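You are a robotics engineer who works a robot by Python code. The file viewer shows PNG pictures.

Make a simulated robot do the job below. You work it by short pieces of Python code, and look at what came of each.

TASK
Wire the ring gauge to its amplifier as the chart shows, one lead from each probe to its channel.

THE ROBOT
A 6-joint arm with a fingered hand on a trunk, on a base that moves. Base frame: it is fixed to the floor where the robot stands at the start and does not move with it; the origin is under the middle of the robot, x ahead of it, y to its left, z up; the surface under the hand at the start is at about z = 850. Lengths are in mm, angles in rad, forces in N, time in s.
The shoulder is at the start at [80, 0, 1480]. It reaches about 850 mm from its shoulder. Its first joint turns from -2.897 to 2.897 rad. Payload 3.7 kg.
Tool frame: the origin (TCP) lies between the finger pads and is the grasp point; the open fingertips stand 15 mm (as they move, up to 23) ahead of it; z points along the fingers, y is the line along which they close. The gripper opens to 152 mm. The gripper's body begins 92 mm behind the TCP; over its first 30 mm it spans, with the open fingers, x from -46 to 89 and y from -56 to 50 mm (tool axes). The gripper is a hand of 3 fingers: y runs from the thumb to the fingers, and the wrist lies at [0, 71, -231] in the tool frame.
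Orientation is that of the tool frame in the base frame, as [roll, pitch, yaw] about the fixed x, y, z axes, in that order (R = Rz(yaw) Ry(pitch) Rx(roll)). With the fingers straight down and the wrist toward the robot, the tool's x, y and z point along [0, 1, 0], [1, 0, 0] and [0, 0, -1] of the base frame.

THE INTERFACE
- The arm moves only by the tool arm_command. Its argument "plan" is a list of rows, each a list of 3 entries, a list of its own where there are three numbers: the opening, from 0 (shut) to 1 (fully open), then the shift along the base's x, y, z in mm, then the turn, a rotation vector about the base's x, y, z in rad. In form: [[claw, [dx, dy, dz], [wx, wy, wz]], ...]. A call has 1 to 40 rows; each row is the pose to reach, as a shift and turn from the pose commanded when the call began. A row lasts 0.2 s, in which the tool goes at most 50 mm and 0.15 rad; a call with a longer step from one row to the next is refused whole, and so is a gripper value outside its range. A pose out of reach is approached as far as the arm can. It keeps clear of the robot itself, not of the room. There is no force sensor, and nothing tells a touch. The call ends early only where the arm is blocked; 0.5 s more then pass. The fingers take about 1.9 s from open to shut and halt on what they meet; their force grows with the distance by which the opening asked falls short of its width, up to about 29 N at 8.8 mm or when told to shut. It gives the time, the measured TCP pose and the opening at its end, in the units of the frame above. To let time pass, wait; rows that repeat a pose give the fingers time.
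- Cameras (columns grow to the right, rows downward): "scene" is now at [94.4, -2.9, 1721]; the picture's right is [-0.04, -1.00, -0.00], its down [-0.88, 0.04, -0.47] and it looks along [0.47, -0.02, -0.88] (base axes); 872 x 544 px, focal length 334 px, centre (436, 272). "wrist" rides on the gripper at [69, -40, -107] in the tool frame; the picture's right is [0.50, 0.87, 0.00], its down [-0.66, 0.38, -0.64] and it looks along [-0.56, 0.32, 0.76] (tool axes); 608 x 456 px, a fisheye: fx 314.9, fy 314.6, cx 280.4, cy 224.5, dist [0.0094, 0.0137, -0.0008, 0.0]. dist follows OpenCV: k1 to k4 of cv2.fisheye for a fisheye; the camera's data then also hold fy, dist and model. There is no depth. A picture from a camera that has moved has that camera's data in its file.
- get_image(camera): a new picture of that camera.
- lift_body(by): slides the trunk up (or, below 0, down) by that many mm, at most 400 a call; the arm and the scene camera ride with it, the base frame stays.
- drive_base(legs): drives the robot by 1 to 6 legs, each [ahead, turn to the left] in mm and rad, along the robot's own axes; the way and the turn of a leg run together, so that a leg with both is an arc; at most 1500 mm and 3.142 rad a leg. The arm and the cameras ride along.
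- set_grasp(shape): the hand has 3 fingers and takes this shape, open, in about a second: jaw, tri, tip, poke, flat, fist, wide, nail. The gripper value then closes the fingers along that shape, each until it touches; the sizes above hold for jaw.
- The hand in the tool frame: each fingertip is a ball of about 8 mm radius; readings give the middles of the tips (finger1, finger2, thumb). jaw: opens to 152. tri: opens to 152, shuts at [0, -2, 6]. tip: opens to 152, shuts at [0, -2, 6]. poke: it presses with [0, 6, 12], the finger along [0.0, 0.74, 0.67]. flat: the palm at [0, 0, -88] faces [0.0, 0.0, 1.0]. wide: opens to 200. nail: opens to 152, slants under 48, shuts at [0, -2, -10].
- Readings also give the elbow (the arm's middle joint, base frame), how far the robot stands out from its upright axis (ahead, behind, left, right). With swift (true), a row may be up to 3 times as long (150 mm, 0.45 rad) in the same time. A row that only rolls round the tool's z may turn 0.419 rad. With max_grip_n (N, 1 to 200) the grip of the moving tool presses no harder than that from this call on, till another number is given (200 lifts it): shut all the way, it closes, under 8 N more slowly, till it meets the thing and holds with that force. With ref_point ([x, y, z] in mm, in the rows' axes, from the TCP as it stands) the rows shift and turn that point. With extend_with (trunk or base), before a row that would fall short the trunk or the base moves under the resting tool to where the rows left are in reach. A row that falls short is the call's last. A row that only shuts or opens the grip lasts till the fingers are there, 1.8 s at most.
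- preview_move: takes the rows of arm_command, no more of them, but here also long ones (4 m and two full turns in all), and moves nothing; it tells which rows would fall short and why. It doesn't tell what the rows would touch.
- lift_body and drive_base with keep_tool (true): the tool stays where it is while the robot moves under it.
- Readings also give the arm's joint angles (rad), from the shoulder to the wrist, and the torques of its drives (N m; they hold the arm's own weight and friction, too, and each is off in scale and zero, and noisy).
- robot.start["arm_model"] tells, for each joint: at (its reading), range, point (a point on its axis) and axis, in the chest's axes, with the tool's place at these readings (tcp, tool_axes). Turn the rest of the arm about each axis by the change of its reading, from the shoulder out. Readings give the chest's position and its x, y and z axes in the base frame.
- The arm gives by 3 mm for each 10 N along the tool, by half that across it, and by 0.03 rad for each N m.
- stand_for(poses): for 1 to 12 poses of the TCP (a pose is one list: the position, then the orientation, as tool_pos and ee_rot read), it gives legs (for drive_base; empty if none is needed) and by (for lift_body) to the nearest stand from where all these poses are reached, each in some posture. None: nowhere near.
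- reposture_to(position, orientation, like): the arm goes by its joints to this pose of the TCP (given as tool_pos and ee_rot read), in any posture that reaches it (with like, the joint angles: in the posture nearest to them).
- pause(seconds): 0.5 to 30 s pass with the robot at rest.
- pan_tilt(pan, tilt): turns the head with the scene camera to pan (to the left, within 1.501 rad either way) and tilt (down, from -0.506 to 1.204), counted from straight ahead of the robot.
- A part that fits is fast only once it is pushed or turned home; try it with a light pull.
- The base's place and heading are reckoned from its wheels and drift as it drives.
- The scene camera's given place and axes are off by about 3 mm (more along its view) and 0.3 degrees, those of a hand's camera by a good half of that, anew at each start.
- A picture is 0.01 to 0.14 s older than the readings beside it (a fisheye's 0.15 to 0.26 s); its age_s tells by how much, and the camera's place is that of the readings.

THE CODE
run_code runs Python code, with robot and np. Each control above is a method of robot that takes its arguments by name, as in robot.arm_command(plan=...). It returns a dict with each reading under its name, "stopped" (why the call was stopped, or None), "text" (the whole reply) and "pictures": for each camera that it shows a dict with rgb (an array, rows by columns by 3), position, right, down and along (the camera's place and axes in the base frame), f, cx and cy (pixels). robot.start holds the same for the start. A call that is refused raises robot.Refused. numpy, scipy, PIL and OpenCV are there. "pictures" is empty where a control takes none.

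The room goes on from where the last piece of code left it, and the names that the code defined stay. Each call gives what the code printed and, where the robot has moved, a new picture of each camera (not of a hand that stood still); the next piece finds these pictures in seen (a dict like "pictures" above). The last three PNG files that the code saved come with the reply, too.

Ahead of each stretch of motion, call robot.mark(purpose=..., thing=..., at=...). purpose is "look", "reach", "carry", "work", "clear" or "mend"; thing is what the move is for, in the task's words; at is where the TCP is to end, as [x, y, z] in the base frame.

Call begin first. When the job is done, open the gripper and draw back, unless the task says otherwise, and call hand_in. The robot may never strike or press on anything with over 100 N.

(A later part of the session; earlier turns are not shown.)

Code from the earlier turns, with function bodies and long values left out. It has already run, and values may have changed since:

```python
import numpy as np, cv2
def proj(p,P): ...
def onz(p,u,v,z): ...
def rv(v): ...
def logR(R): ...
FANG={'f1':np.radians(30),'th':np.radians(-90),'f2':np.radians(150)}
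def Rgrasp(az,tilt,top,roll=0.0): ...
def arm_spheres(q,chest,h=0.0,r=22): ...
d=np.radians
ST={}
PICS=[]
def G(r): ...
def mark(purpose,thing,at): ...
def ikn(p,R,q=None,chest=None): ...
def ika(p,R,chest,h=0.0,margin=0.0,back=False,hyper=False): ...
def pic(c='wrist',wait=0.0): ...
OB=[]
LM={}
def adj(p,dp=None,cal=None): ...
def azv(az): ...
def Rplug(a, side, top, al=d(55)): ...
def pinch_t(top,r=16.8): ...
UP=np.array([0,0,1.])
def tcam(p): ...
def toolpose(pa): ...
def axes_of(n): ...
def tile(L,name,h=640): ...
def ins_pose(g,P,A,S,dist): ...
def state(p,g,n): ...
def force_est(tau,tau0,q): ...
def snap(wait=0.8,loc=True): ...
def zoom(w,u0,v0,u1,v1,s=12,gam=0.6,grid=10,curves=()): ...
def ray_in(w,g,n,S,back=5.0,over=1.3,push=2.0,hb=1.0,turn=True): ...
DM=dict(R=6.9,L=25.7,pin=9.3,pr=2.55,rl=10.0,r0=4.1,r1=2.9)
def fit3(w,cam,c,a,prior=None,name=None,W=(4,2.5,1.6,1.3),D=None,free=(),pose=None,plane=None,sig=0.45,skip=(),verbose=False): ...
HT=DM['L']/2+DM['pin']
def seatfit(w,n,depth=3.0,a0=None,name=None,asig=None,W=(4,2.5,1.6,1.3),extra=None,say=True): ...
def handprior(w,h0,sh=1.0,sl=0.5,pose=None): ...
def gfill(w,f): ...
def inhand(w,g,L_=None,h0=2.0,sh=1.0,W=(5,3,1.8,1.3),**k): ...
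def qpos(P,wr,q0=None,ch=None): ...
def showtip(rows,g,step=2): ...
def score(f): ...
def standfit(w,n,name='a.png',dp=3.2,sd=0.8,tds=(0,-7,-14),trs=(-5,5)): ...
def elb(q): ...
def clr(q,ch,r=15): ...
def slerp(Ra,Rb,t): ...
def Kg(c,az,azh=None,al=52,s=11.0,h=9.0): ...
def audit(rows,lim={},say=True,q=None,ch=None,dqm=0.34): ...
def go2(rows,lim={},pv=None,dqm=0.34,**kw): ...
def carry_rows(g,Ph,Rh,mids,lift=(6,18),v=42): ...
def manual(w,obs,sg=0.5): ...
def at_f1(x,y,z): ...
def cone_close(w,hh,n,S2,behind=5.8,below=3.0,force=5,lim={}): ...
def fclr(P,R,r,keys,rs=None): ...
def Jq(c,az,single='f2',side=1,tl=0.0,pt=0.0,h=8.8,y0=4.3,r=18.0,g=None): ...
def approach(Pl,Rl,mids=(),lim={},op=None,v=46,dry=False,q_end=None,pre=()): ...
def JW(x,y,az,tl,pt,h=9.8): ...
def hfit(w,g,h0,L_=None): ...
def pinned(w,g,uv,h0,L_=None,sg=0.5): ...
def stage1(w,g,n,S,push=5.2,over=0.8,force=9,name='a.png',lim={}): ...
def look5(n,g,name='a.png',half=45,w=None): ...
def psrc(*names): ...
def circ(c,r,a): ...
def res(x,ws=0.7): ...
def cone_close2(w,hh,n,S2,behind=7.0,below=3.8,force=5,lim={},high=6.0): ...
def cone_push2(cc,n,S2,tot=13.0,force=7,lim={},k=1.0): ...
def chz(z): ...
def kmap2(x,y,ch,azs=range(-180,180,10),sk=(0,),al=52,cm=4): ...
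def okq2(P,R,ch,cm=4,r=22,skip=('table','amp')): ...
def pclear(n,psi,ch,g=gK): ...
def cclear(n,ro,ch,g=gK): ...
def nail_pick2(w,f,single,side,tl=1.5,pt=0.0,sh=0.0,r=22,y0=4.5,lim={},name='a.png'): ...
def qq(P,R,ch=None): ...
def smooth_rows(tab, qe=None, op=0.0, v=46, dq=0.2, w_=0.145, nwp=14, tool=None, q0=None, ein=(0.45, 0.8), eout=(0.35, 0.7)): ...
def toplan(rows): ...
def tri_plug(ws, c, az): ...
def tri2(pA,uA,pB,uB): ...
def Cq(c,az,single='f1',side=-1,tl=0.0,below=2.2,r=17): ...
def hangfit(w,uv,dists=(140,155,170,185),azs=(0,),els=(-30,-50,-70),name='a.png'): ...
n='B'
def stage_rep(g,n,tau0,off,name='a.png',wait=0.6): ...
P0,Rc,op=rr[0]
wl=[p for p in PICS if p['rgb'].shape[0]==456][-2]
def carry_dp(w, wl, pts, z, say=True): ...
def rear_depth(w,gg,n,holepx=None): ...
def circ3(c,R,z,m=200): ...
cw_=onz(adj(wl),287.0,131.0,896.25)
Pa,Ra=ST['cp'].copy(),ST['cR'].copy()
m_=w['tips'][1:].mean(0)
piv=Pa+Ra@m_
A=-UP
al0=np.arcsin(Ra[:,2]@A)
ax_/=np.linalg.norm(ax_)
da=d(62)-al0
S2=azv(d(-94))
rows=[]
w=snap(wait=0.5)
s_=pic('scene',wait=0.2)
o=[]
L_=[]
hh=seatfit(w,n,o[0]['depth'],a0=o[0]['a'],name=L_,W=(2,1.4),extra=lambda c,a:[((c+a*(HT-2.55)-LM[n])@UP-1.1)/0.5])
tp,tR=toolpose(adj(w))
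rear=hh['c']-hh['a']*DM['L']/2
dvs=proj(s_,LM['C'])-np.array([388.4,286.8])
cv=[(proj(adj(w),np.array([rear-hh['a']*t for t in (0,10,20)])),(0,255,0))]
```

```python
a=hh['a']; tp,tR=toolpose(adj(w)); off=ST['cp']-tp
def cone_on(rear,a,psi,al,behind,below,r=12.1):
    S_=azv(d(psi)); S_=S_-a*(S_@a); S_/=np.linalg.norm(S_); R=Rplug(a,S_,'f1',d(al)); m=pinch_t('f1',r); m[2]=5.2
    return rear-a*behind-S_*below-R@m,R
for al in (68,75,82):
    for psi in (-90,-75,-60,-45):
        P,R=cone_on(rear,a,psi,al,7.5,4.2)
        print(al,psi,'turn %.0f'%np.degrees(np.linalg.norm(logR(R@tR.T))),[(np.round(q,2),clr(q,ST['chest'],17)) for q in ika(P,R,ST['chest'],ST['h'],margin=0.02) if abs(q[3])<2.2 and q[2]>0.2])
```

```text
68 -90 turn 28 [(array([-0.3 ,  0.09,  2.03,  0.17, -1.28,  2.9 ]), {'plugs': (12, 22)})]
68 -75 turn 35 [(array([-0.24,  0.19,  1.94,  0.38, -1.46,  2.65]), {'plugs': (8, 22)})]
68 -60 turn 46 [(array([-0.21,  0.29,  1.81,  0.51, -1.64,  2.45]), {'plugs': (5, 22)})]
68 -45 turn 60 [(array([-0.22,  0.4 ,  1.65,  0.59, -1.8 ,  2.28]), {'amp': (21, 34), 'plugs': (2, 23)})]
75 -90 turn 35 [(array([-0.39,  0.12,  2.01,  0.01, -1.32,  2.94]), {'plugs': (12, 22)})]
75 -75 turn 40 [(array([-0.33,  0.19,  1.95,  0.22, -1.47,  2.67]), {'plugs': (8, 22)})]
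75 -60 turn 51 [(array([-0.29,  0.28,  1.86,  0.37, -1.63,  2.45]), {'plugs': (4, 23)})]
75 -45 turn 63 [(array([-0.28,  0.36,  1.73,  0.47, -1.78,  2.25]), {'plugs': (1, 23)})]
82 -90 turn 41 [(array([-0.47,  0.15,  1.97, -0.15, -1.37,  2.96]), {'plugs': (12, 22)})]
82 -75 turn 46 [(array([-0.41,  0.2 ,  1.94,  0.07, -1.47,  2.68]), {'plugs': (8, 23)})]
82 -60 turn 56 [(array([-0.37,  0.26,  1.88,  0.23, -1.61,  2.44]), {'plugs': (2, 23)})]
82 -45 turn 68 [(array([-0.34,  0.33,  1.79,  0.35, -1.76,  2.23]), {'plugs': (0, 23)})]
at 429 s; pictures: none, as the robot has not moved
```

```python
Pe,Re=cone_on(rear,a,-80,76,7.2,4.2); m12=pinch_t('f1',12.1); m12[2]=5.2
def tipsat(P,R,r): return np.array([P+R@np.array([r*np.cos(FANG[k]),r*np.sin(FANG[k]),5.5]) for k in ('f1','f2','th')])
def plugdist(T,rear,a):
    o=[]
    for p in T:
        t=(p-rear)@a; rad=np.linalg.norm(p-rear-a*t)
        db=np.hypot(max(rad-6.85,0),max(-t,t-25.7,0)); ds=np.hypot(max(rad-3.2,0),max(-t-12,t,0)); o.append(min(db,ds)-7.5)
    return np.round(o,1)
mid0=tp+tR@m12; mid1=Pe+Re@m12; rows=[]
for kr,kx,ky,kz,r_ in ((0.19,0.2,0.0,-0.3,16.5),(0.39,0.5,0.05,-0.5,18),(0.59,0.8,0.3,-0.5,18),(0.79,1,0.7,-0.2,18),(0.95,1,1.0,0.5,18),(1,1,1,1,16)):
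    R=slerp(tR,Re,kr); P=mid0+(mid1-mid0)*[kx,ky,kz]-R@m12; print(np.round(tipsat(P,R,r_)-LM[n],1).ravel(),plugdist(tipsat(P,R,r_),rear,a)); rows.append((P+off,R@tR.T@ST['cR'],G(r_)))
print(plugdist(tipsat(Pe,Re,12.1),rear,a),plugdist(tipsat(Pe,Re,11),rear,a)); audit(rows,{'plugs':0})
```

```text
[ -4.8 -18.4  34.6 -17.3   5.6  43.8  11.2   3.6  43.6] [14.1  3.3  7.5]
[ -4.7 -20.   37.7 -20.    6.4  44.2  11.1   5.8  45.1] [16.7  5.   8. ]
[ -4.5 -16.9  40.6 -21.4   9.1  43.4   9.7  10.5  45.2] [14.7  5.   6.4]
[ -4.  -11.2  42.  -22.3  14.   41.2   8.6  17.2  43.7] [10.   5.   4.9]
[ -3.   -6.7  41.  -22.3  17.5  37.3   8.3  22.4  40.2] [5.6 5.9 6.3]
[ -3.   -4.6  39.1 -20.4  16.5  35.    6.7  21.3  37.7] [2.9 3.6 3.6]
[-0.5  0.6  0.6] [-1.4 -0.5 -0.5]
rows 6 q end [-0.36  0.18  1.97  0.13 -1.42  2.76] q5 -1.43..-1.34 q6 2.76..2.90 elbow 0.52 {'ring': (28, 17, 0), 'plugs': (9, 22, 5)}
at 429 s; pictures: none, as the robot has not moved
```

```python
go2(rows,{'plugs':0},pv=False,max_grip_n=12); tau0=ST['r']['joint torques']
go2([(rows[-1][0],rows[-1][1],G(8))],{'plugs':0},pv=False,max_grip_n=5)
w=snap(wait=0.4); t=w['tips']; print(np.hypot(t[:,0],t[:,1]),t[:,2]); zoom(w,220,100,350,260,s=6,gam=0.42).save('b.png'); hh=standfit(w,n,'a.png',dp=1.3,sd=0.6)
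```

```text
rows 6 q end [-0.36  0.18  1.97  0.13 -1.42  2.76] q5 -1.43..-1.34 q6 2.76..2.90 elbow 0.52 {'ring': (28, 17, 0), 'plugs': (9, 22, 5)}
rows 1 q end [-0.36  0.18  1.97  0.13 -1.42  2.76] q5 -1.42..-1.42 q6 2.76..2.76 elbow 0.58 {'ring': (29, 27, 0), 'plugs': (11, 22, 0)}
[6.91 8.25 7.02] [7.3 6.  7.3]
B: tip depth 1.2 right -0.3 down -0.3; tilt right -6.9 down -6.9; rms 9.00 n 0 None
cmd-tool [ 1.64 -1.74 -0.3 ] rear off [3.96 3.96] fingers from rear (in,right,down) [ -3.55 -10.26   0.52  -2.95 -19.96   9.28  -3.11 -21.14  -4.27]
at 432 s; pictures: scene, wrist, b.png
```

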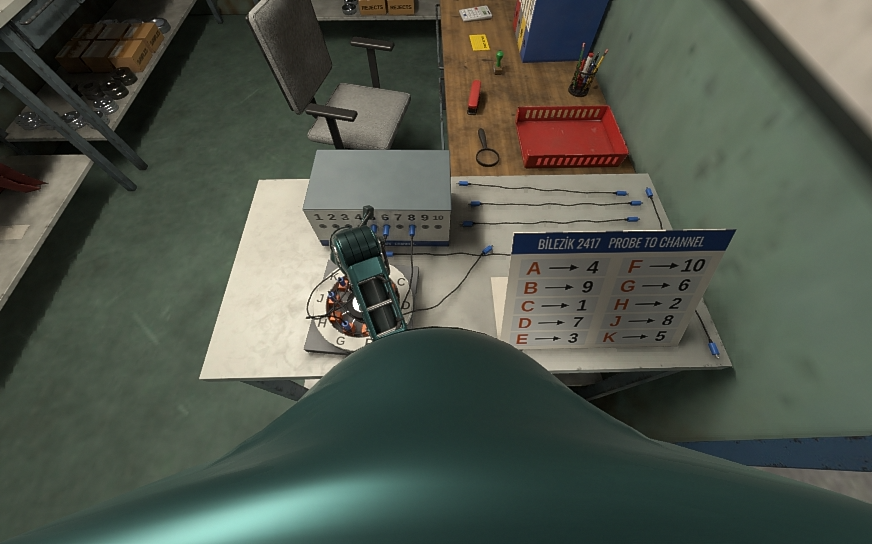

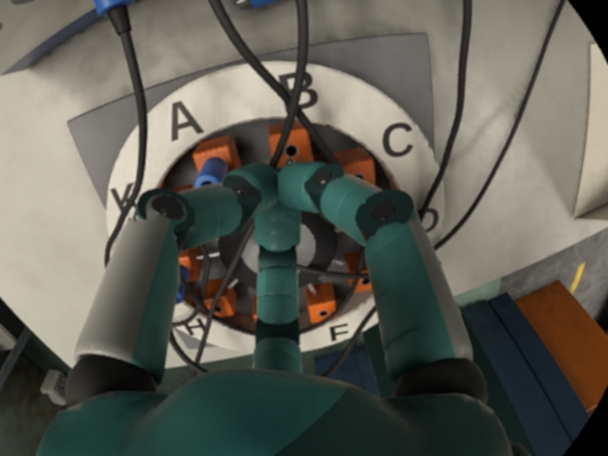

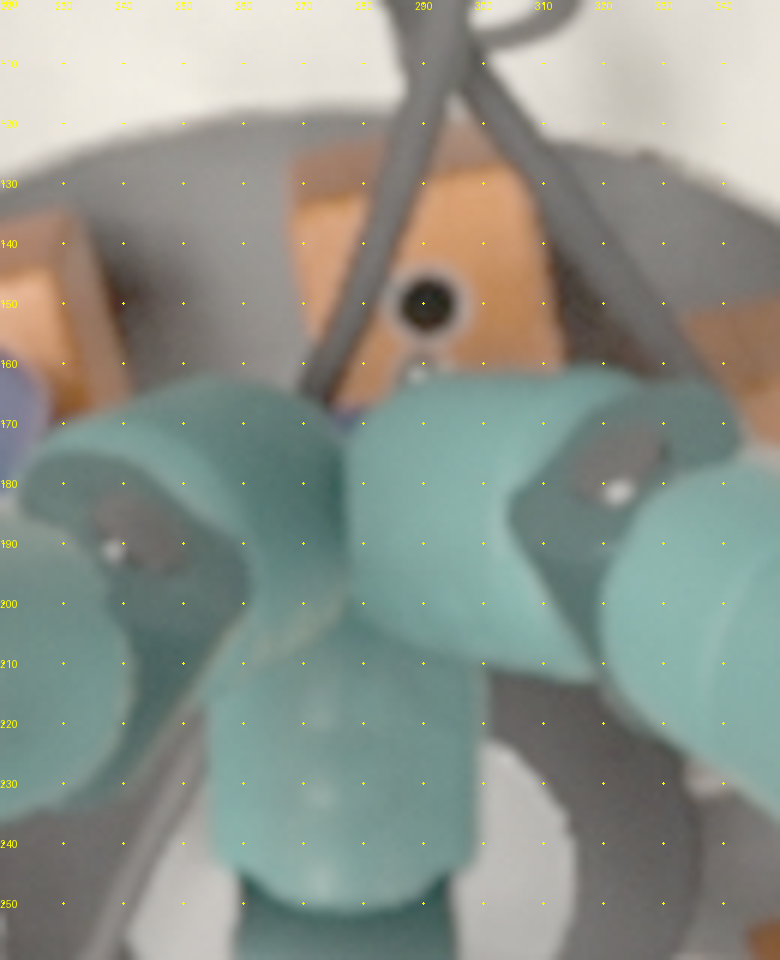

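```python
Pa,Ra=ST['cp'].copy(),ST['cR'].copy(); qa=ikn(Pa,Ra); mark('mend','plug lying on block B',Pa+[-12,0,18])
rows=approach(None,None,q_end=qpos(Pa+[-14,0,20],qa[3:]+[0.0,0.0,-0.35]),op=G(24),dry=True,lim={'plugs':0}); go2(rows,{'plugs':0},pv=False,max_grip_n=12)
w=snap(); print([o[1] for o in OB if o[0] is w]); m=proj(adj(w),LM['B']); zoom(w,m[0]-90,m[1]-40,m[0]+70,m[1]+130,s=7,gam=0.5,grid=10).save('a.png')
```

```text
0 [537. 214. 941.] [-0.37  0.16  1.99  0.13 -1.42  2.71] z [ 0.1 -0.1 -1. ] 
2 [529. 213. 952.] [-0.41  0.11  2.08  0.13 -1.42  2.52] z [ 0.3 -0.2 -0.9] 
4 [525. 214. 959.] [-0.43  0.07  2.13  0.13 -1.42  2.41] z [ 0.3 -0.2 -0.9] 
rows 5 q end [-0.43  0.07  2.13  0.13 -1.42  2.41] q5 -1.42..-1.42 q6 2.41..2.71 elbow 0.48 {'plugs': (11, 22, 0)}
rows 5 q end [-0.43  0.07  2.13  0.13 -1.42  2.41] q5 -1.42..-1.42 q6 2.41..2.71 elbow 0.48 {'plugs': (11, 22, 0)}
['D']
at 433 s; pictures: scene, wrist, a.png
```

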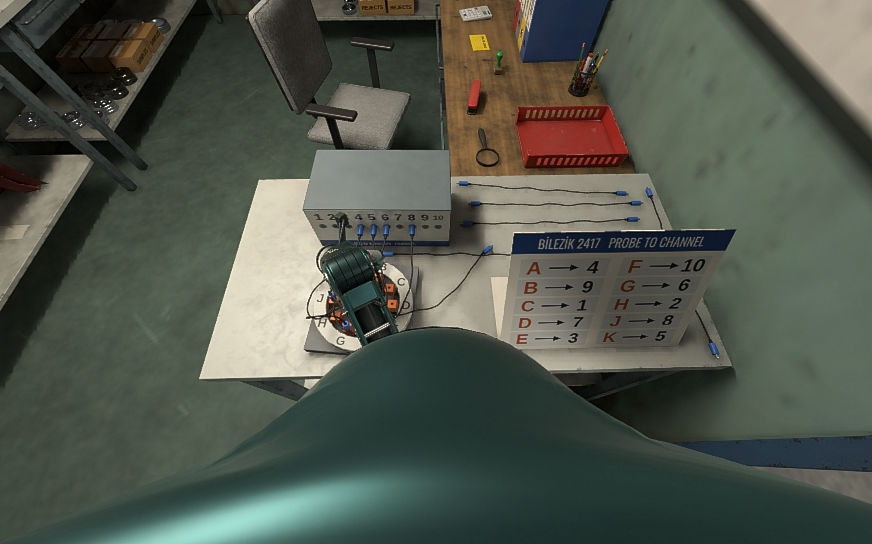

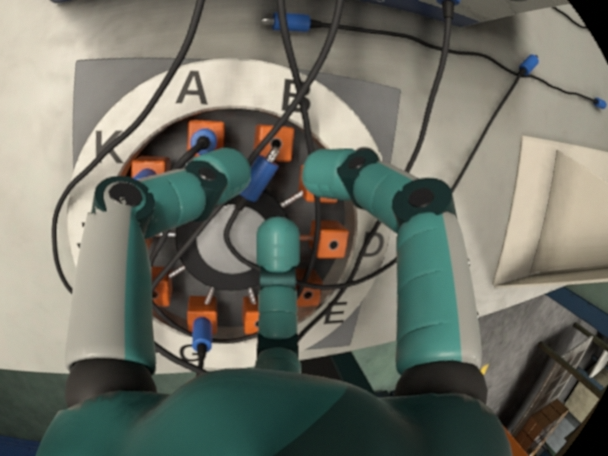

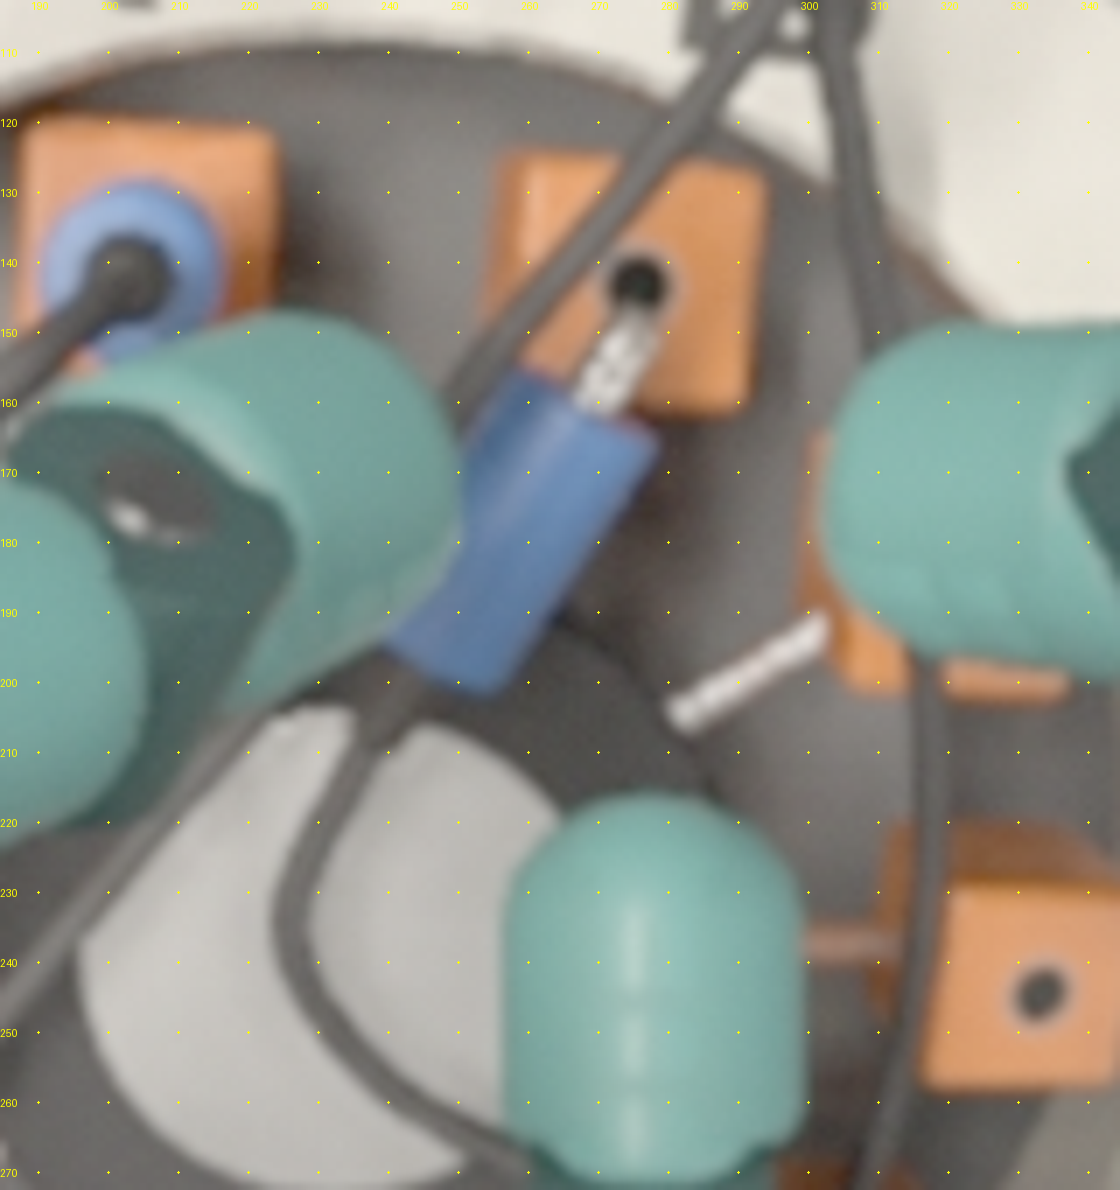

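```python
manual(w,{'B':(275.3,142.9)},sg=0.5); pa=adj(w); c0=onz(pa,259,178,899.)
L_=[]; pr=lambda c,a:np.array([((c+a*(HT-2.55))[2]-898.9)/0.4,((c-a*8)[2]-898.6)/0.6])
fb=max([fit3(w,pa,c0+azv(d(-28))*t,azv(d(-28)),prior=pr,pose=toolpose(pa),W=(4,2.5,1.4)) for t in (-2,0,2)],key=score); fb=fit3(w,pa,fb['c'],fb['a'],prior=pr,pose=toolpose(pa),W=(2,1.4),name=L_); print(fb); tile(L_,'a.png',h=500)
cD=np.array([481.1,233.5]); 
for s in (0,8,11,14,17): p_=fb['c']+fb['a']*(s-12.85); print(s,'radius',round(np.hypot(*(p_[:2]-cD)),1))
for al in (44,48):
    for azh in (fb['az'],fb['az']+10):
        P,R=Kg(fb['c'],fb['az'],azh,al,11,7.0); print(al,round(azh),[(np.round(q,2),round(elb(q),2),clr(q,ST['chest'],19)) for q in ika(P,R,ST['chest'],ST['h'],margin=0.03) if abs(q[3])<2.2 and q[2]>0.2])
S_=arm_spheres(ikn(P,R),ST['chest'],ST['h'],15); a_=azv(d(azh)); print(np.round(np.c_[(S_[17:32,:3]-fb['c'])@np.stack([a_,np.cross(UP,a_),UP],1),S_[17:32,3]],1))
```

```text
loc ['D', 'B'] [ 0.24 -2.08 -0.28] [-1.1 -1.   0.6] res [0.14 0.33]
{'c': array([523.34, 215.36, 898.63]), 'a': array([ 0.81, -0.58,  0.02]), 'n': 50, 'inl': 45.64866075011159, 'rms': 0.34, 'az': -35.64507226970197, 'sd': array([0.4, 1.5])}
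0 radius 33.5
8 radius 41.2
11 radius 44.2
14 radius 47.1
17 radius 50.0
44 -36 [(array([-0.63, -0.02,  1.95, -0.1 , -1.25,  2.03]), np.float64(0.39), {'gauge': (21, 22), 'ring': (-3, 22), 'plugs': (2, 24)})]
44 -26 [(array([-0.56, -0.07,  2.  ,  0.06, -1.25,  1.79]), np.float64(0.34), {'gauge': (21, 22), 'ring': (-3, 22), 'plugs': (9, 24)})]
48 -36 [(array([-0.67, -0.04,  1.94, -0.19, -1.2 ,  2.07]), np.float64(0.38), {'gauge': (21, 22), 'ring': (-3, 22), 'plugs': (1, 24)})]
48 -26 [(array([-0.6 , -0.1 ,  1.99, -0.01, -1.18,  1.81]), np.float64(0.32), {'gauge': (21, 22), 'ring': (-3, 22), 'plugs': (6, 24)})]
[[ 13.3   0.2  19.6   8.5]
 [ 12.5   0.2  38.1   9.5]
 [  3.4   0.2  78.7  12. ]
 [-19.2   0.2  89.5  12. ]
 [-41.9   0.2 100.2  14. ]
 [ -1.7  13.1   2.8   8.5]
 [-15.8  24.6   6.6   9.5]
 [-49.1  45.5  20.4  12. ]
 [-64.6  39.3  39.1  12. ]
 [-80.   33.1  57.8  14. ]
 [ -1.7 -12.8   2.8   8.5]
 [-15.8 -24.3   6.6   9.5]
 [-49.2 -45.2  20.4  12. ]
 [-64.6 -38.9  39.1  12. ]
 [-80.  -32.7  57.9  14. ]]
at 433 s; pictures: a.png
```

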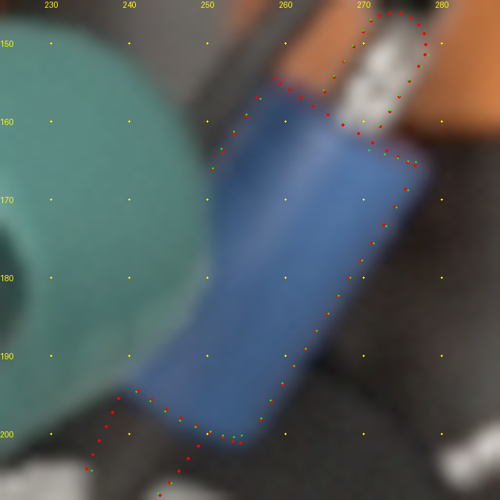

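```python
def Kmid(c,a,azh,al,s,h,r):
    R=Rgrasp(d(azh),d(al),'f1',0.0); m=pinch_t('f1',r); m[2]=5.5
    return np.asarray(c)+a*(s-12.85)+UP*h-R@m,R
azh=-32; Pk,Rk=Kmid(fb['c'],fb['a'],azh,47,10.5,0,15)
Pl,_=Kmid(fb['c'],fb['a'],azh,47,6,30,23); mark('reach','plug lying on block B',Pk)
rows=approach(Pl,Rk,op=G(23),dry=True,lim={'plugs':0}); go2(rows,{'plugs':0},pv=False,max_grip_n=12)
w=snap(); print([o[1] for o in OB if o[0] is w],proj(adj(w),LM['B'])); pa=adj(w); L_=[]
f=fit3(w,pa,fb['c'],fb['a'],prior=pr,pose=toolpose(pa),W=(4,2.5,1.4),name=L_); print(f,ST['cp']-toolpose(pa)[0]); L_.append(zoom(w,180,100,340,260,s=4,gam=0.5)); tile(L_,'a.png',h=640)
```

```text
0 [524. 214. 956.] [-0.45  0.06  2.12  0.11 -1.41  2.37] z [ 0.4 -0.2 -0.9] 
2 [523. 213. 948.] [-0.53  0.03  2.1   0.03 -1.38  2.21] z [ 0.5 -0.3 -0.8] 
4 [522. 215. 942.] [-0.61 -0.01  2.07 -0.06 -1.34  2.05] z [ 0.6 -0.4 -0.7] 
6 [521. 217. 941.] [-0.65 -0.04  2.06 -0.11 -1.32  1.96] z [ 0.6 -0.4 -0.7] 
rows 7 q end [-0.65 -0.04  2.06 -0.11 -1.32  1.96] q5 -1.41..-1.32 q6 1.96..2.37 elbow 0.38 {'ring': (26, 27, 4), 'plugs': (10, 22, 3)}
rows 7 q end [-0.65 -0.04  2.06 -0.11 -1.32  1.96] q5 -1.41..-1.32 q6 1.96..2.37 elbow 0.38 {'ring': (26, 27, 4), 'plugs': (10, 22, 3)}
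['s7'] [260.27 160.96]
{'c': array([523.94, 214.5 , 898.61]), 'a': array([ 0.79, -0.61,  0.02]), 'n': 34, 'inl': 22.66369774771757, 'rms': 0.59, 'az': -37.34076612221888, 'sd': array([0.5, 1.6])} [ 2.45 -0.48 -0.06]
at 435 s; pictures: scene, wrist, a.png
```

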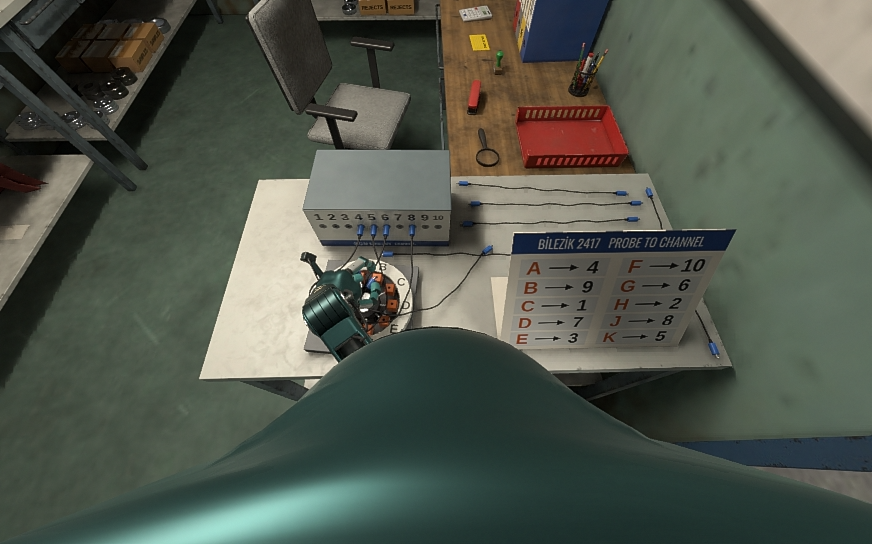

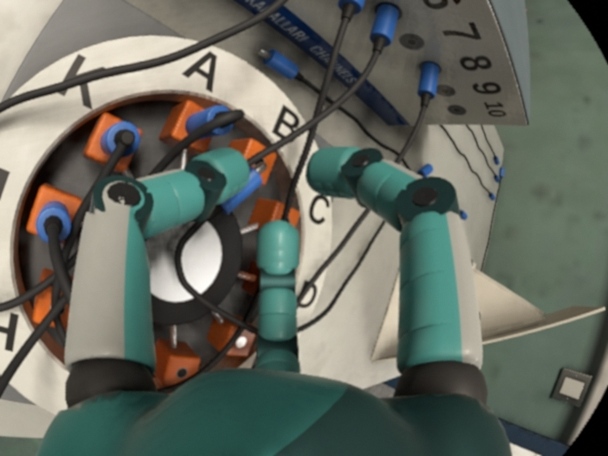

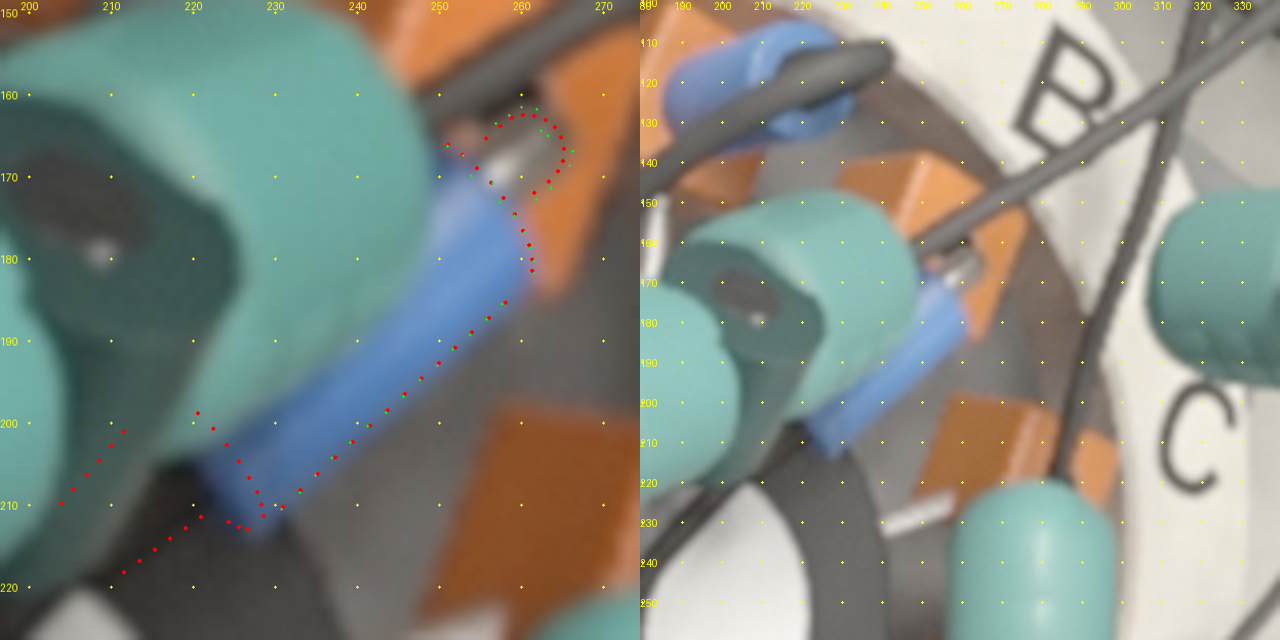

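```python
off=ST['cp']-toolpose(pa)[0]; cc_=(f['c']+fb['c'])/2; aa=azv(d(-36.5)); azh=-34
rows=[]
for s,h,r_,rc in ((8,20,23,23),(9.5,11,21.4,21.4),(10,4,19,19),(10.3,-0.5,17.3,17.3),(10.5,-1.2,15,12.4)):
    P,R=Kmid(cc_,aa,azh,47,s,h,r_); rows.append((P+off*[0.8,0.8,0.5],R,G(rc)))
rows.append(rows[-1]); tau0=ST['r']['joint torques']
go2(rows,{'plugs':-4,'ring':-8},pv=False,max_grip_n=8); w=snap(); pa=adj(w); tp,tR=toolpose(pa); t=w['tips']
print('gap',ST['r']['finger_gap'],'r',np.hypot(t[:,0],t[:,1]),'half',np.linalg.norm(t[1]-t[2])/2,'cmd-tool',ST['cp']-tp,'F',force_est(ST['r']['joint torques'],tau0,ST['q']))
print(((t@tR.T+tp)-cc_)@np.stack([aa,np.cross(UP,aa),UP],1))
g0=gfill(w,dict(c=tR.T@(cc_-tp),a=tR.T@aa)); L_=[]; g=hfit(w,g0,0.8,L_); L_.append(zoom(w,200,110,340,260,s=4,gam=0.5)); tile(L_,'a.png',h=600)
```

```text
rows 6 q end [-0.65 -0.04  1.93 -0.14 -1.19  2.01] q5 -1.28..-1.19 q6 2.00..2.01 elbow 0.37 {'gauge': (19, 22, 3), 'ring': (-5, 22, 3), 'plugs': (1, 24, 3)}
gap 16.4 r [16.34 14.76 14.91] half 12.795897780148136 cmd-tool [ 1.94  1.32 -2.13] F [-0.61  0.49 -3.42]
[[ 15.19  -1.59  18.05]
 [ -1.8  -13.66   0.86]
 [ -0.92  11.92   0.84]]
scores [(29.3, 47), (27.3, 45), (27.0, 47), (25.9, 44), (25.4, 46), (20.9, 58)]
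c [-4.84 -3.42  8.13] a [0.61 0.3  0.73] tip [ 8.78  3.39 24.56] rms 0.46 25 alpha 47.2 fing [ 13.31  -1.94  17.89  -4.48 -12.68   0.63  -1.52  12.74   0.49]
   sd [0.9 1.3]
at 437 s; pictures: scene, wrist, a.png
```

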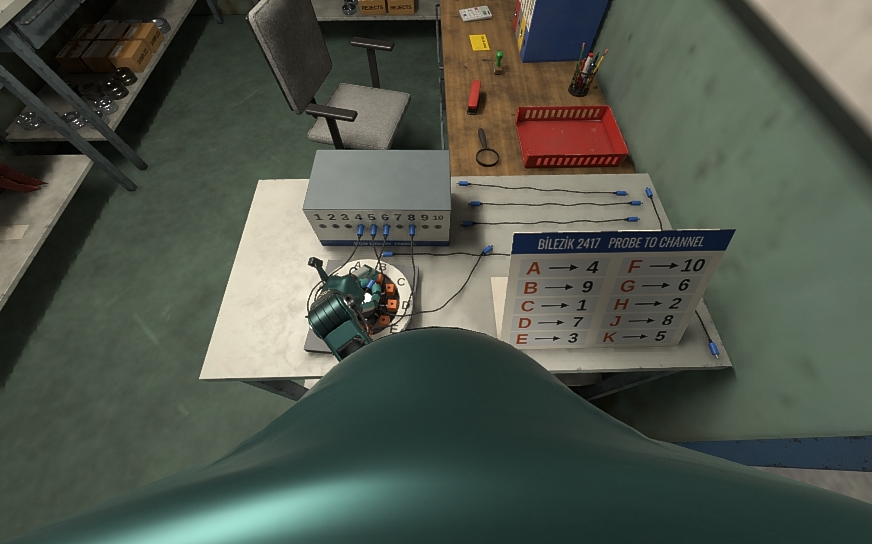

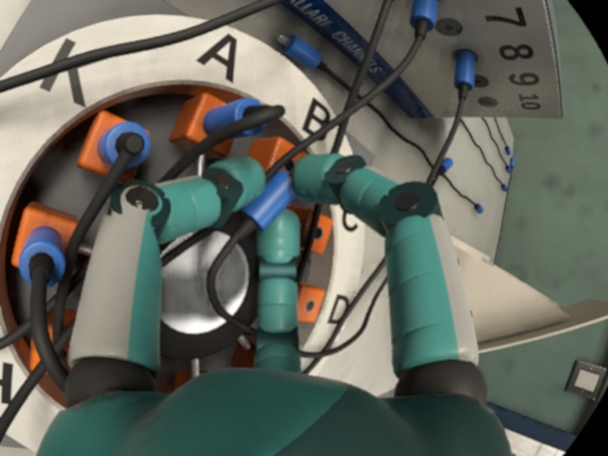

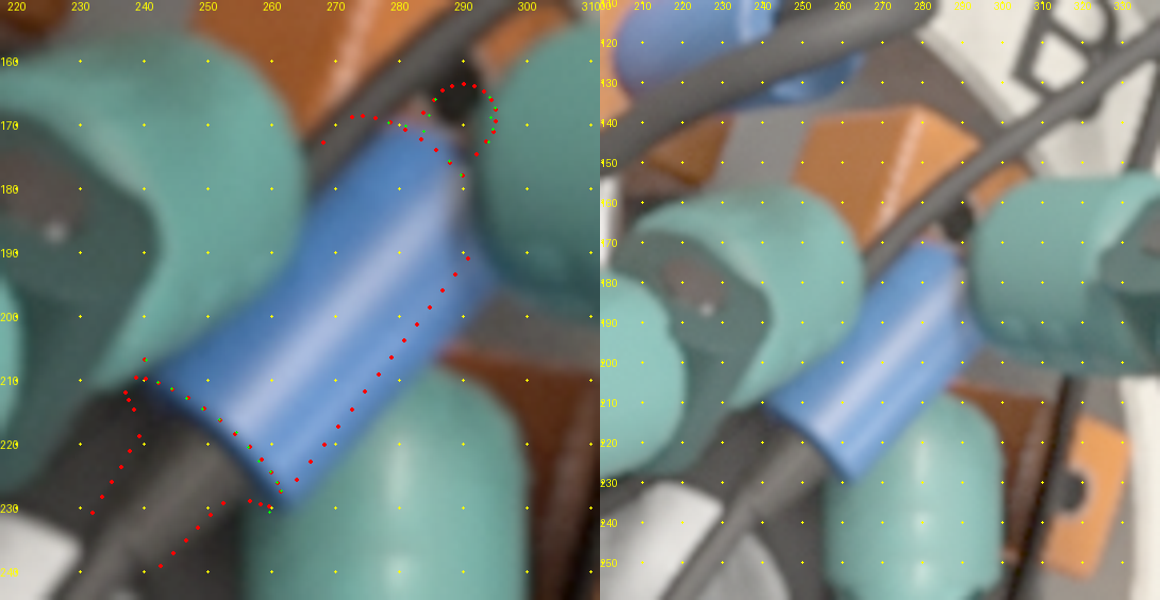

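```python
def hfit2(w,g,h0,L_=None,das=(-6,0,6),dls=(-10,-5,0,5,10),dcs=(-2.5,0,2.5),skip=()):
    o=[]; l=np.cross(g['up'],g['a']); kw=dict(skip=skip) if skip else {}
    for da in das:
        for dl in dls:
            for dc in dcs:
                a0=g['a']+g['up']*np.tan(d(da))+l*np.tan(d(dl)); a0/=np.linalg.norm(a0); m=w['tips'][1:].mean(0); c0=m-g['up']*h0; c0=c0+a0*((g['c']-c0)@a0+dc)
                pr=lambda c,a:np.r_[handprior(w,h0,1.2,0.6)(c,a),(a-a0)/0.15]
                o.append(fit3(w,tcam(w),c0,a0,prior=pr,W=(4,2.5,1.6),**kw))
    o.sort(key=score,reverse=True); print('scores',[(round(score(x),1),round(float(np.degrees(np.arcsin(x['a'][2]))))) for x in o[:6]])
    f_=inhand(w,o[0],L_,h0,1.2,W=(2,1.4),**kw); f_['h']=h0; return f_
def grip_rep(w): t=w['tips']; print('gap',ST['r']['finger_gap'],'r',np.hypot(t[:,0],t[:,1]),'z',t[:,2],'half %.2f'%(np.linalg.norm(t[1]-t[2])/2))
Pa,Ra=ST['cp'].copy(),ST['cR'].copy(); op=ST['cg']; mark('carry','plug to probe B',LM['B']+UP*35)
go2([(Pa+UP*z-aa*z*0.15,Ra,op) for z in (6,15,26)],{'plugs':-4,'ring':-8},pv=False); w=snap(); grip_rep(w)
L_=[]; g=hfit2(w,g0,0.8,L_); L_.append(zoom(w,170,110,340,280,s=4,gam=0.5)); tile(L_,'a.png',h=680)
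```

```text
rows 3 q end [-0.66 -0.03  2.02 -0.14 -1.29  2.01] q5 -1.29..-1.21 q6 2.01..2.01 elbow 0.38 {'gauge': (25, 22, 0), 'ring': (1, 22, 0), 'plugs': (4, 24, 0)}
gap 15.5 r [12.06 14.76 14.91] z [4.7 4.8 6.3] half 12.80
scores [(29.3, 52), (29.2, 51), (29.1, 52), (26.7, 56), (26.5, 56), (25.1, 56)]
c [-4.2  -2.47  7.58] a [0.54 0.29 0.79] tip [ 7.96  4.08 25.2 ] rms 0.46 30 alpha 51.9 fing [  8.18  -0.27  15.1   -4.41 -12.28  -0.85  -2.03  13.2   -0.83]
   sd [0.8 1.4]
at 438 s; pictures: scene, wrist, a.png
```

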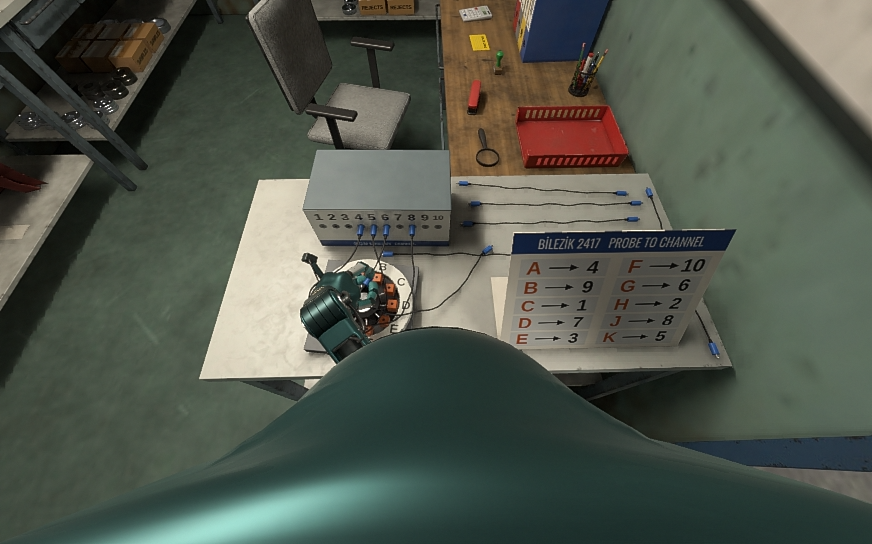

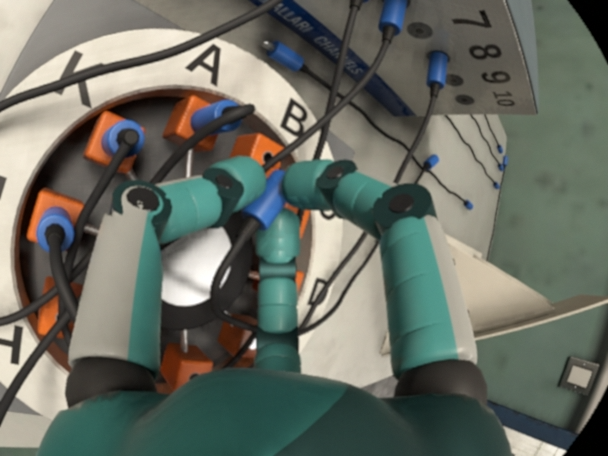

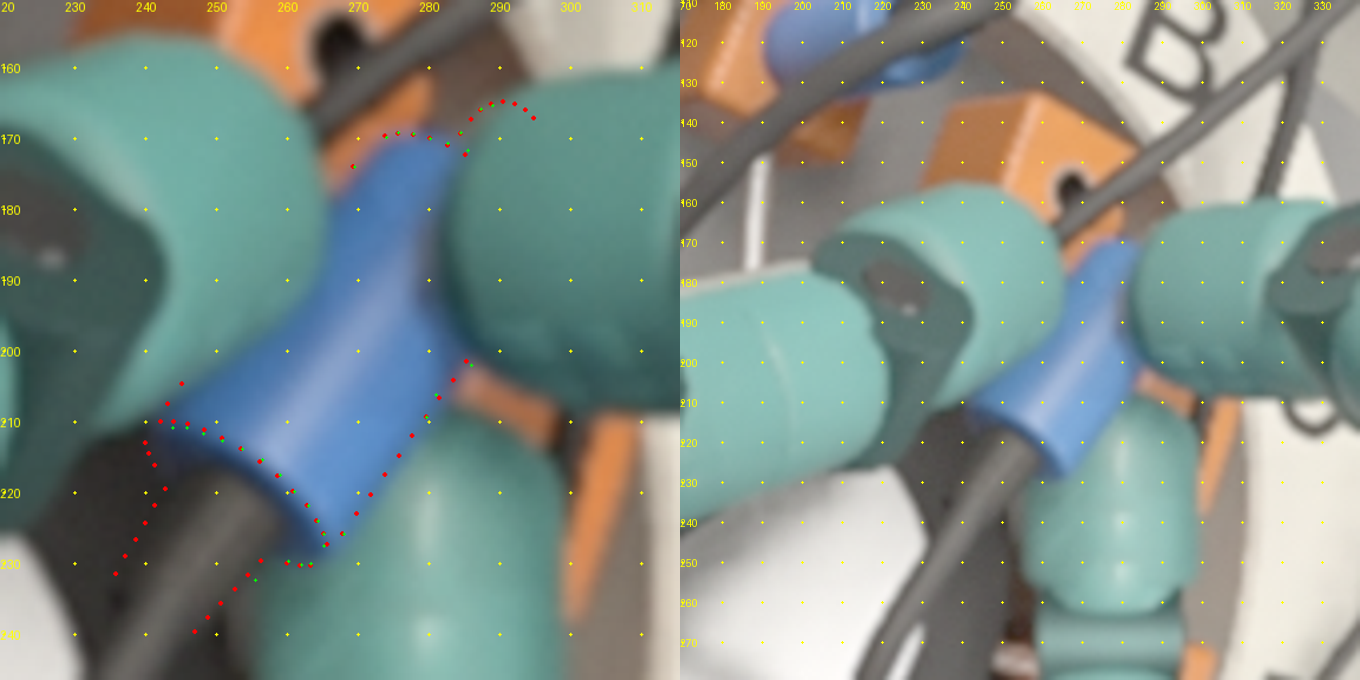

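```python
S=azv(d(-96)); Ph,Rh=ins_pose(g,LM[n]+[0,3,0],-UP,S,10)
rows=carry_rows(g,Ph,Rh,[(0.25,(539,203,940)),(0.6,(542,204,942)),(0.92,(543.5,205,925))],lift=(),v=46); showtip(rows,g); 
go2(rows,{'plugs':0},pv=True); w=snap(wait=0.6); grip_rep(w); print('lm',[o[1] for o in OB if o[0] is w])
L_=[]; g1=hfit2(w,g,0.0,L_,dls=(-5,0,5),dcs=(-1.5,0,1.5)); state(w,g1,n); m=proj(adj(w),LM[n]); L_.append(zoom(w,m[0]-45,m[1]-35,m[0]+35,m[1]+45,s=8,gam=0.45,curves=[(proj(adj(w),circ(LM[n],3,UP)),(0,255,0))])); tile(L_,'a.png',h=640)
```

```text
0 [542. 204. 927.] [-0.63 -0.03  2.06 -0.09 -1.29  2.05] az -34 el -7
2 [541. 204. 942.] [-0.53 -0.04  2.16  0.05 -1.27  2.15] az -38 el -16
4 [537. 202. 935.] [-0.41 -0.04  2.17  0.21 -1.26  2.26] az -42 el -27
6 [538. 203. 935.] [-0.29 -0.02  2.17  0.37 -1.25  2.38] az -44 el -38
8 [543. 204. 944.] [-0.16 -0.    2.16  0.54 -1.23  2.49] az -44 el -50
10 [543. 205. 939.] [-0.05  0.02  2.09  0.69 -1.22  2.6 ] az -44 el -62
12 [543. 205. 927.] [ 0.05  0.05  1.97  0.83 -1.21  2.7 ] az -42 el -76
14 [544. 205. 911.] [ 0.12  0.09  1.82  0.92 -1.2   2.76] az -40 el -87
15 [543. 205. 906.] [ 0.13  0.09  1.78  0.94 -1.2   2.78] az -149 el -90
rows 16 q end [ 0.13  0.09  1.78  0.94 -1.2   2.78] q5 -1.29..-1.20 q6 2.05..2.78 elbow 0.36 {'ring': (17, 17, 15), 'plugs': (15, 23, 0)}
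gap 15.5 r [12.06 14.76 14.91] z [4.7 4.8 6.3] half 12.80
lm []
scores [(38.9, 53), (38.1, 52), (38.1, 53), (37.8, 53), (37.3, 53), (37.3, 52)]
c [-3.73 -2.4   7.32] a [0.54 0.27 0.79] tip [ 8.4   3.76 25.12] rms 0.5 47 alpha 52.6 fing [  7.9   -0.55  14.7   -4.66 -12.38  -1.41  -1.91  13.06  -1.37]
   sd [0.8 1.1]
tip: depth -11.73  right -5.01  down/near 1.90 | tilt -0.6 -1.3 deg | cmd-tool [ 2.52 -2.33 -1.79]
at 442 s; pictures: scene, wrist, a.png
```

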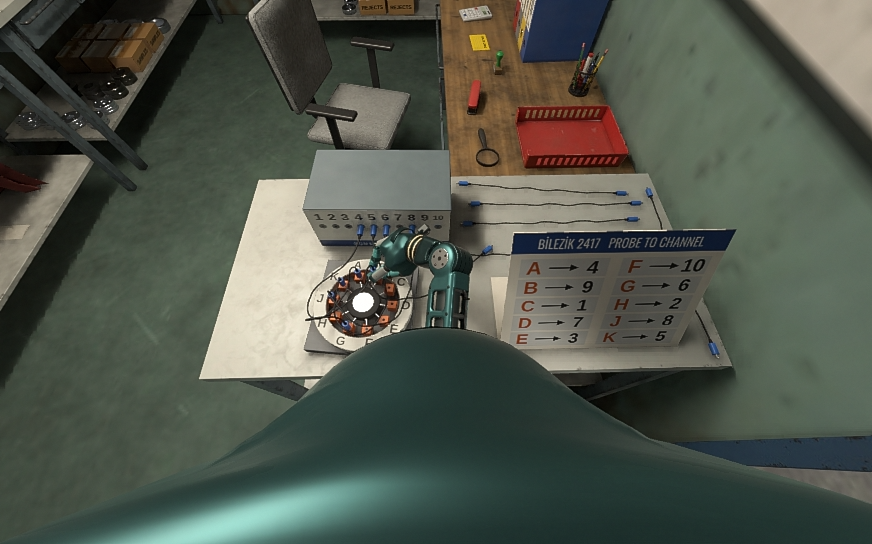

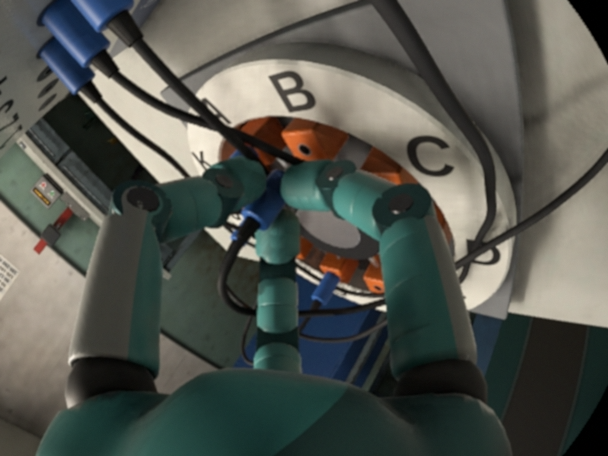

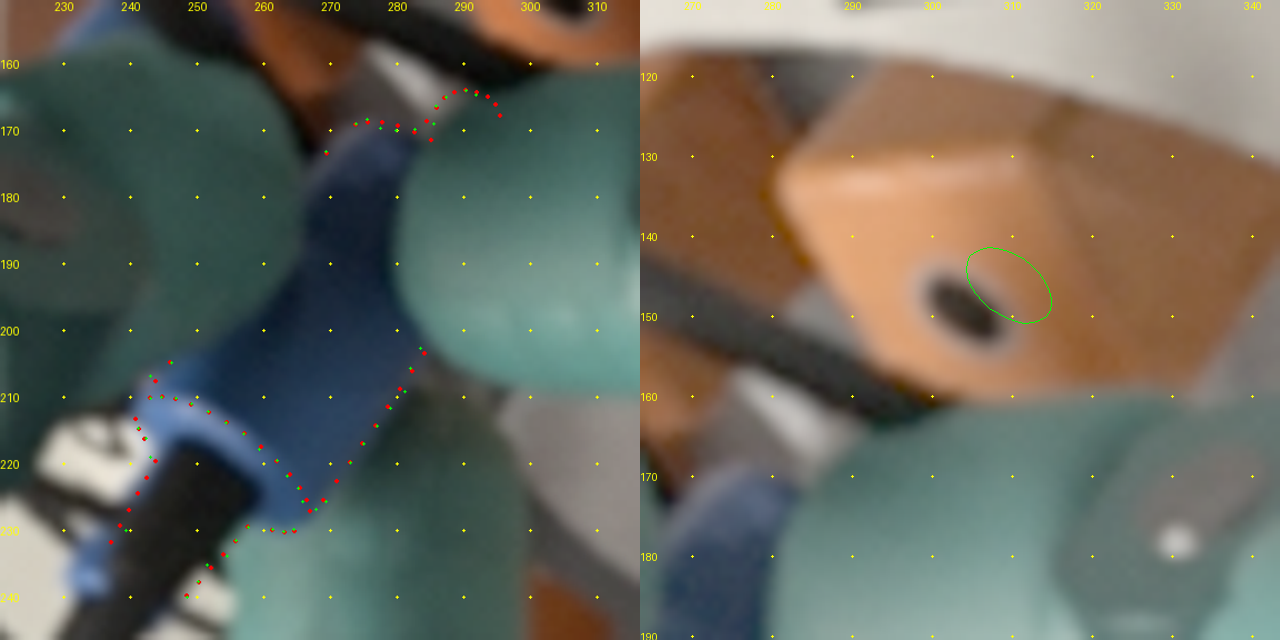

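```python
manual(w,{'B':(304.1,148.8)},sg=0.3); g=g1; g['h']=-1.4; state(w,g,n); wl=w
tau0=ST['r']['joint torques']; off=ST['cp']-toolpose(adj(w))[0]
rows=ray_in(w,g,n,S,back=3.0,over=0.6,push=2.2)
mark('work','plug into probe B',rows[-1][0]); go2(rows,{'amp':-9,'ring':-7,'plugs':0},pv=False,max_grip_n=11); w,gg=stage_rep(g,n,tau0,off); grip_rep(w); carry_dp(w,wl,[(292,90),(287,128)],[894,896.2]); state(w,gg,n)
```

```text
loc ['B'] [-0.23 -2.22 -1.57] [-1.8 -0.1  0.7] res [0.1]
tip: depth -9.95  right -2.61  down/near 2.20 | tilt -0.5 -1.3 deg | cmd-tool [ 2.82  0.03 -0.03]
ray [-0.39  0.75 -0.54] turn [-0.5  1.3  0.4]
rows 6 q end [ 0.13  0.11  1.72  0.94 -1.19  2.75] q5 -1.21..-1.19 q6 2.75..2.76 elbow 0.49 {'amp': (24, 34, 0), 'gauge': (27, 17, 5), 'ring': (3, 17, 5), 'plugs': (14, 34, 5)}
lm [] force [1.87 0.53 0.97] lag [1.22 2.12 3.03] tips [  7.9   5.    4.2 -12.2   6.4   5.    0.6 -14.9   6.3]
c [-3.75 -2.42  6.34] a [0.54 0.3  0.78] tip [ 8.45  4.24 23.91] rms 0.51 44 alpha 51.7 fing [  6.87  -0.7   12.15  -3.04 -11.82  -1.45  -1.37  13.01  -1.92]
slip -0.8
tip: depth 2.03  right -1.75  down/near -2.20 | tilt 0.6 1.3 deg | cmd-tool [-0.21 -2.09 -1.25]
gap 15.1 r [ 9.35 13.78 14.91] z [4.2 5.  6.3] half 12.44
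[572.9 187.5 894. ] [ 0.87  2.4  -2.4 ]
[557.1 203.2 896.2] [ 0.49  2.4  -2.4 ]
tip: depth 3.80  right 0.65  down/near -1.91 | tilt 0.7 1.3 deg | cmd-tool [0.08 0.27 0.52]
at 443 s; pictures: scene, wrist, a.png
```

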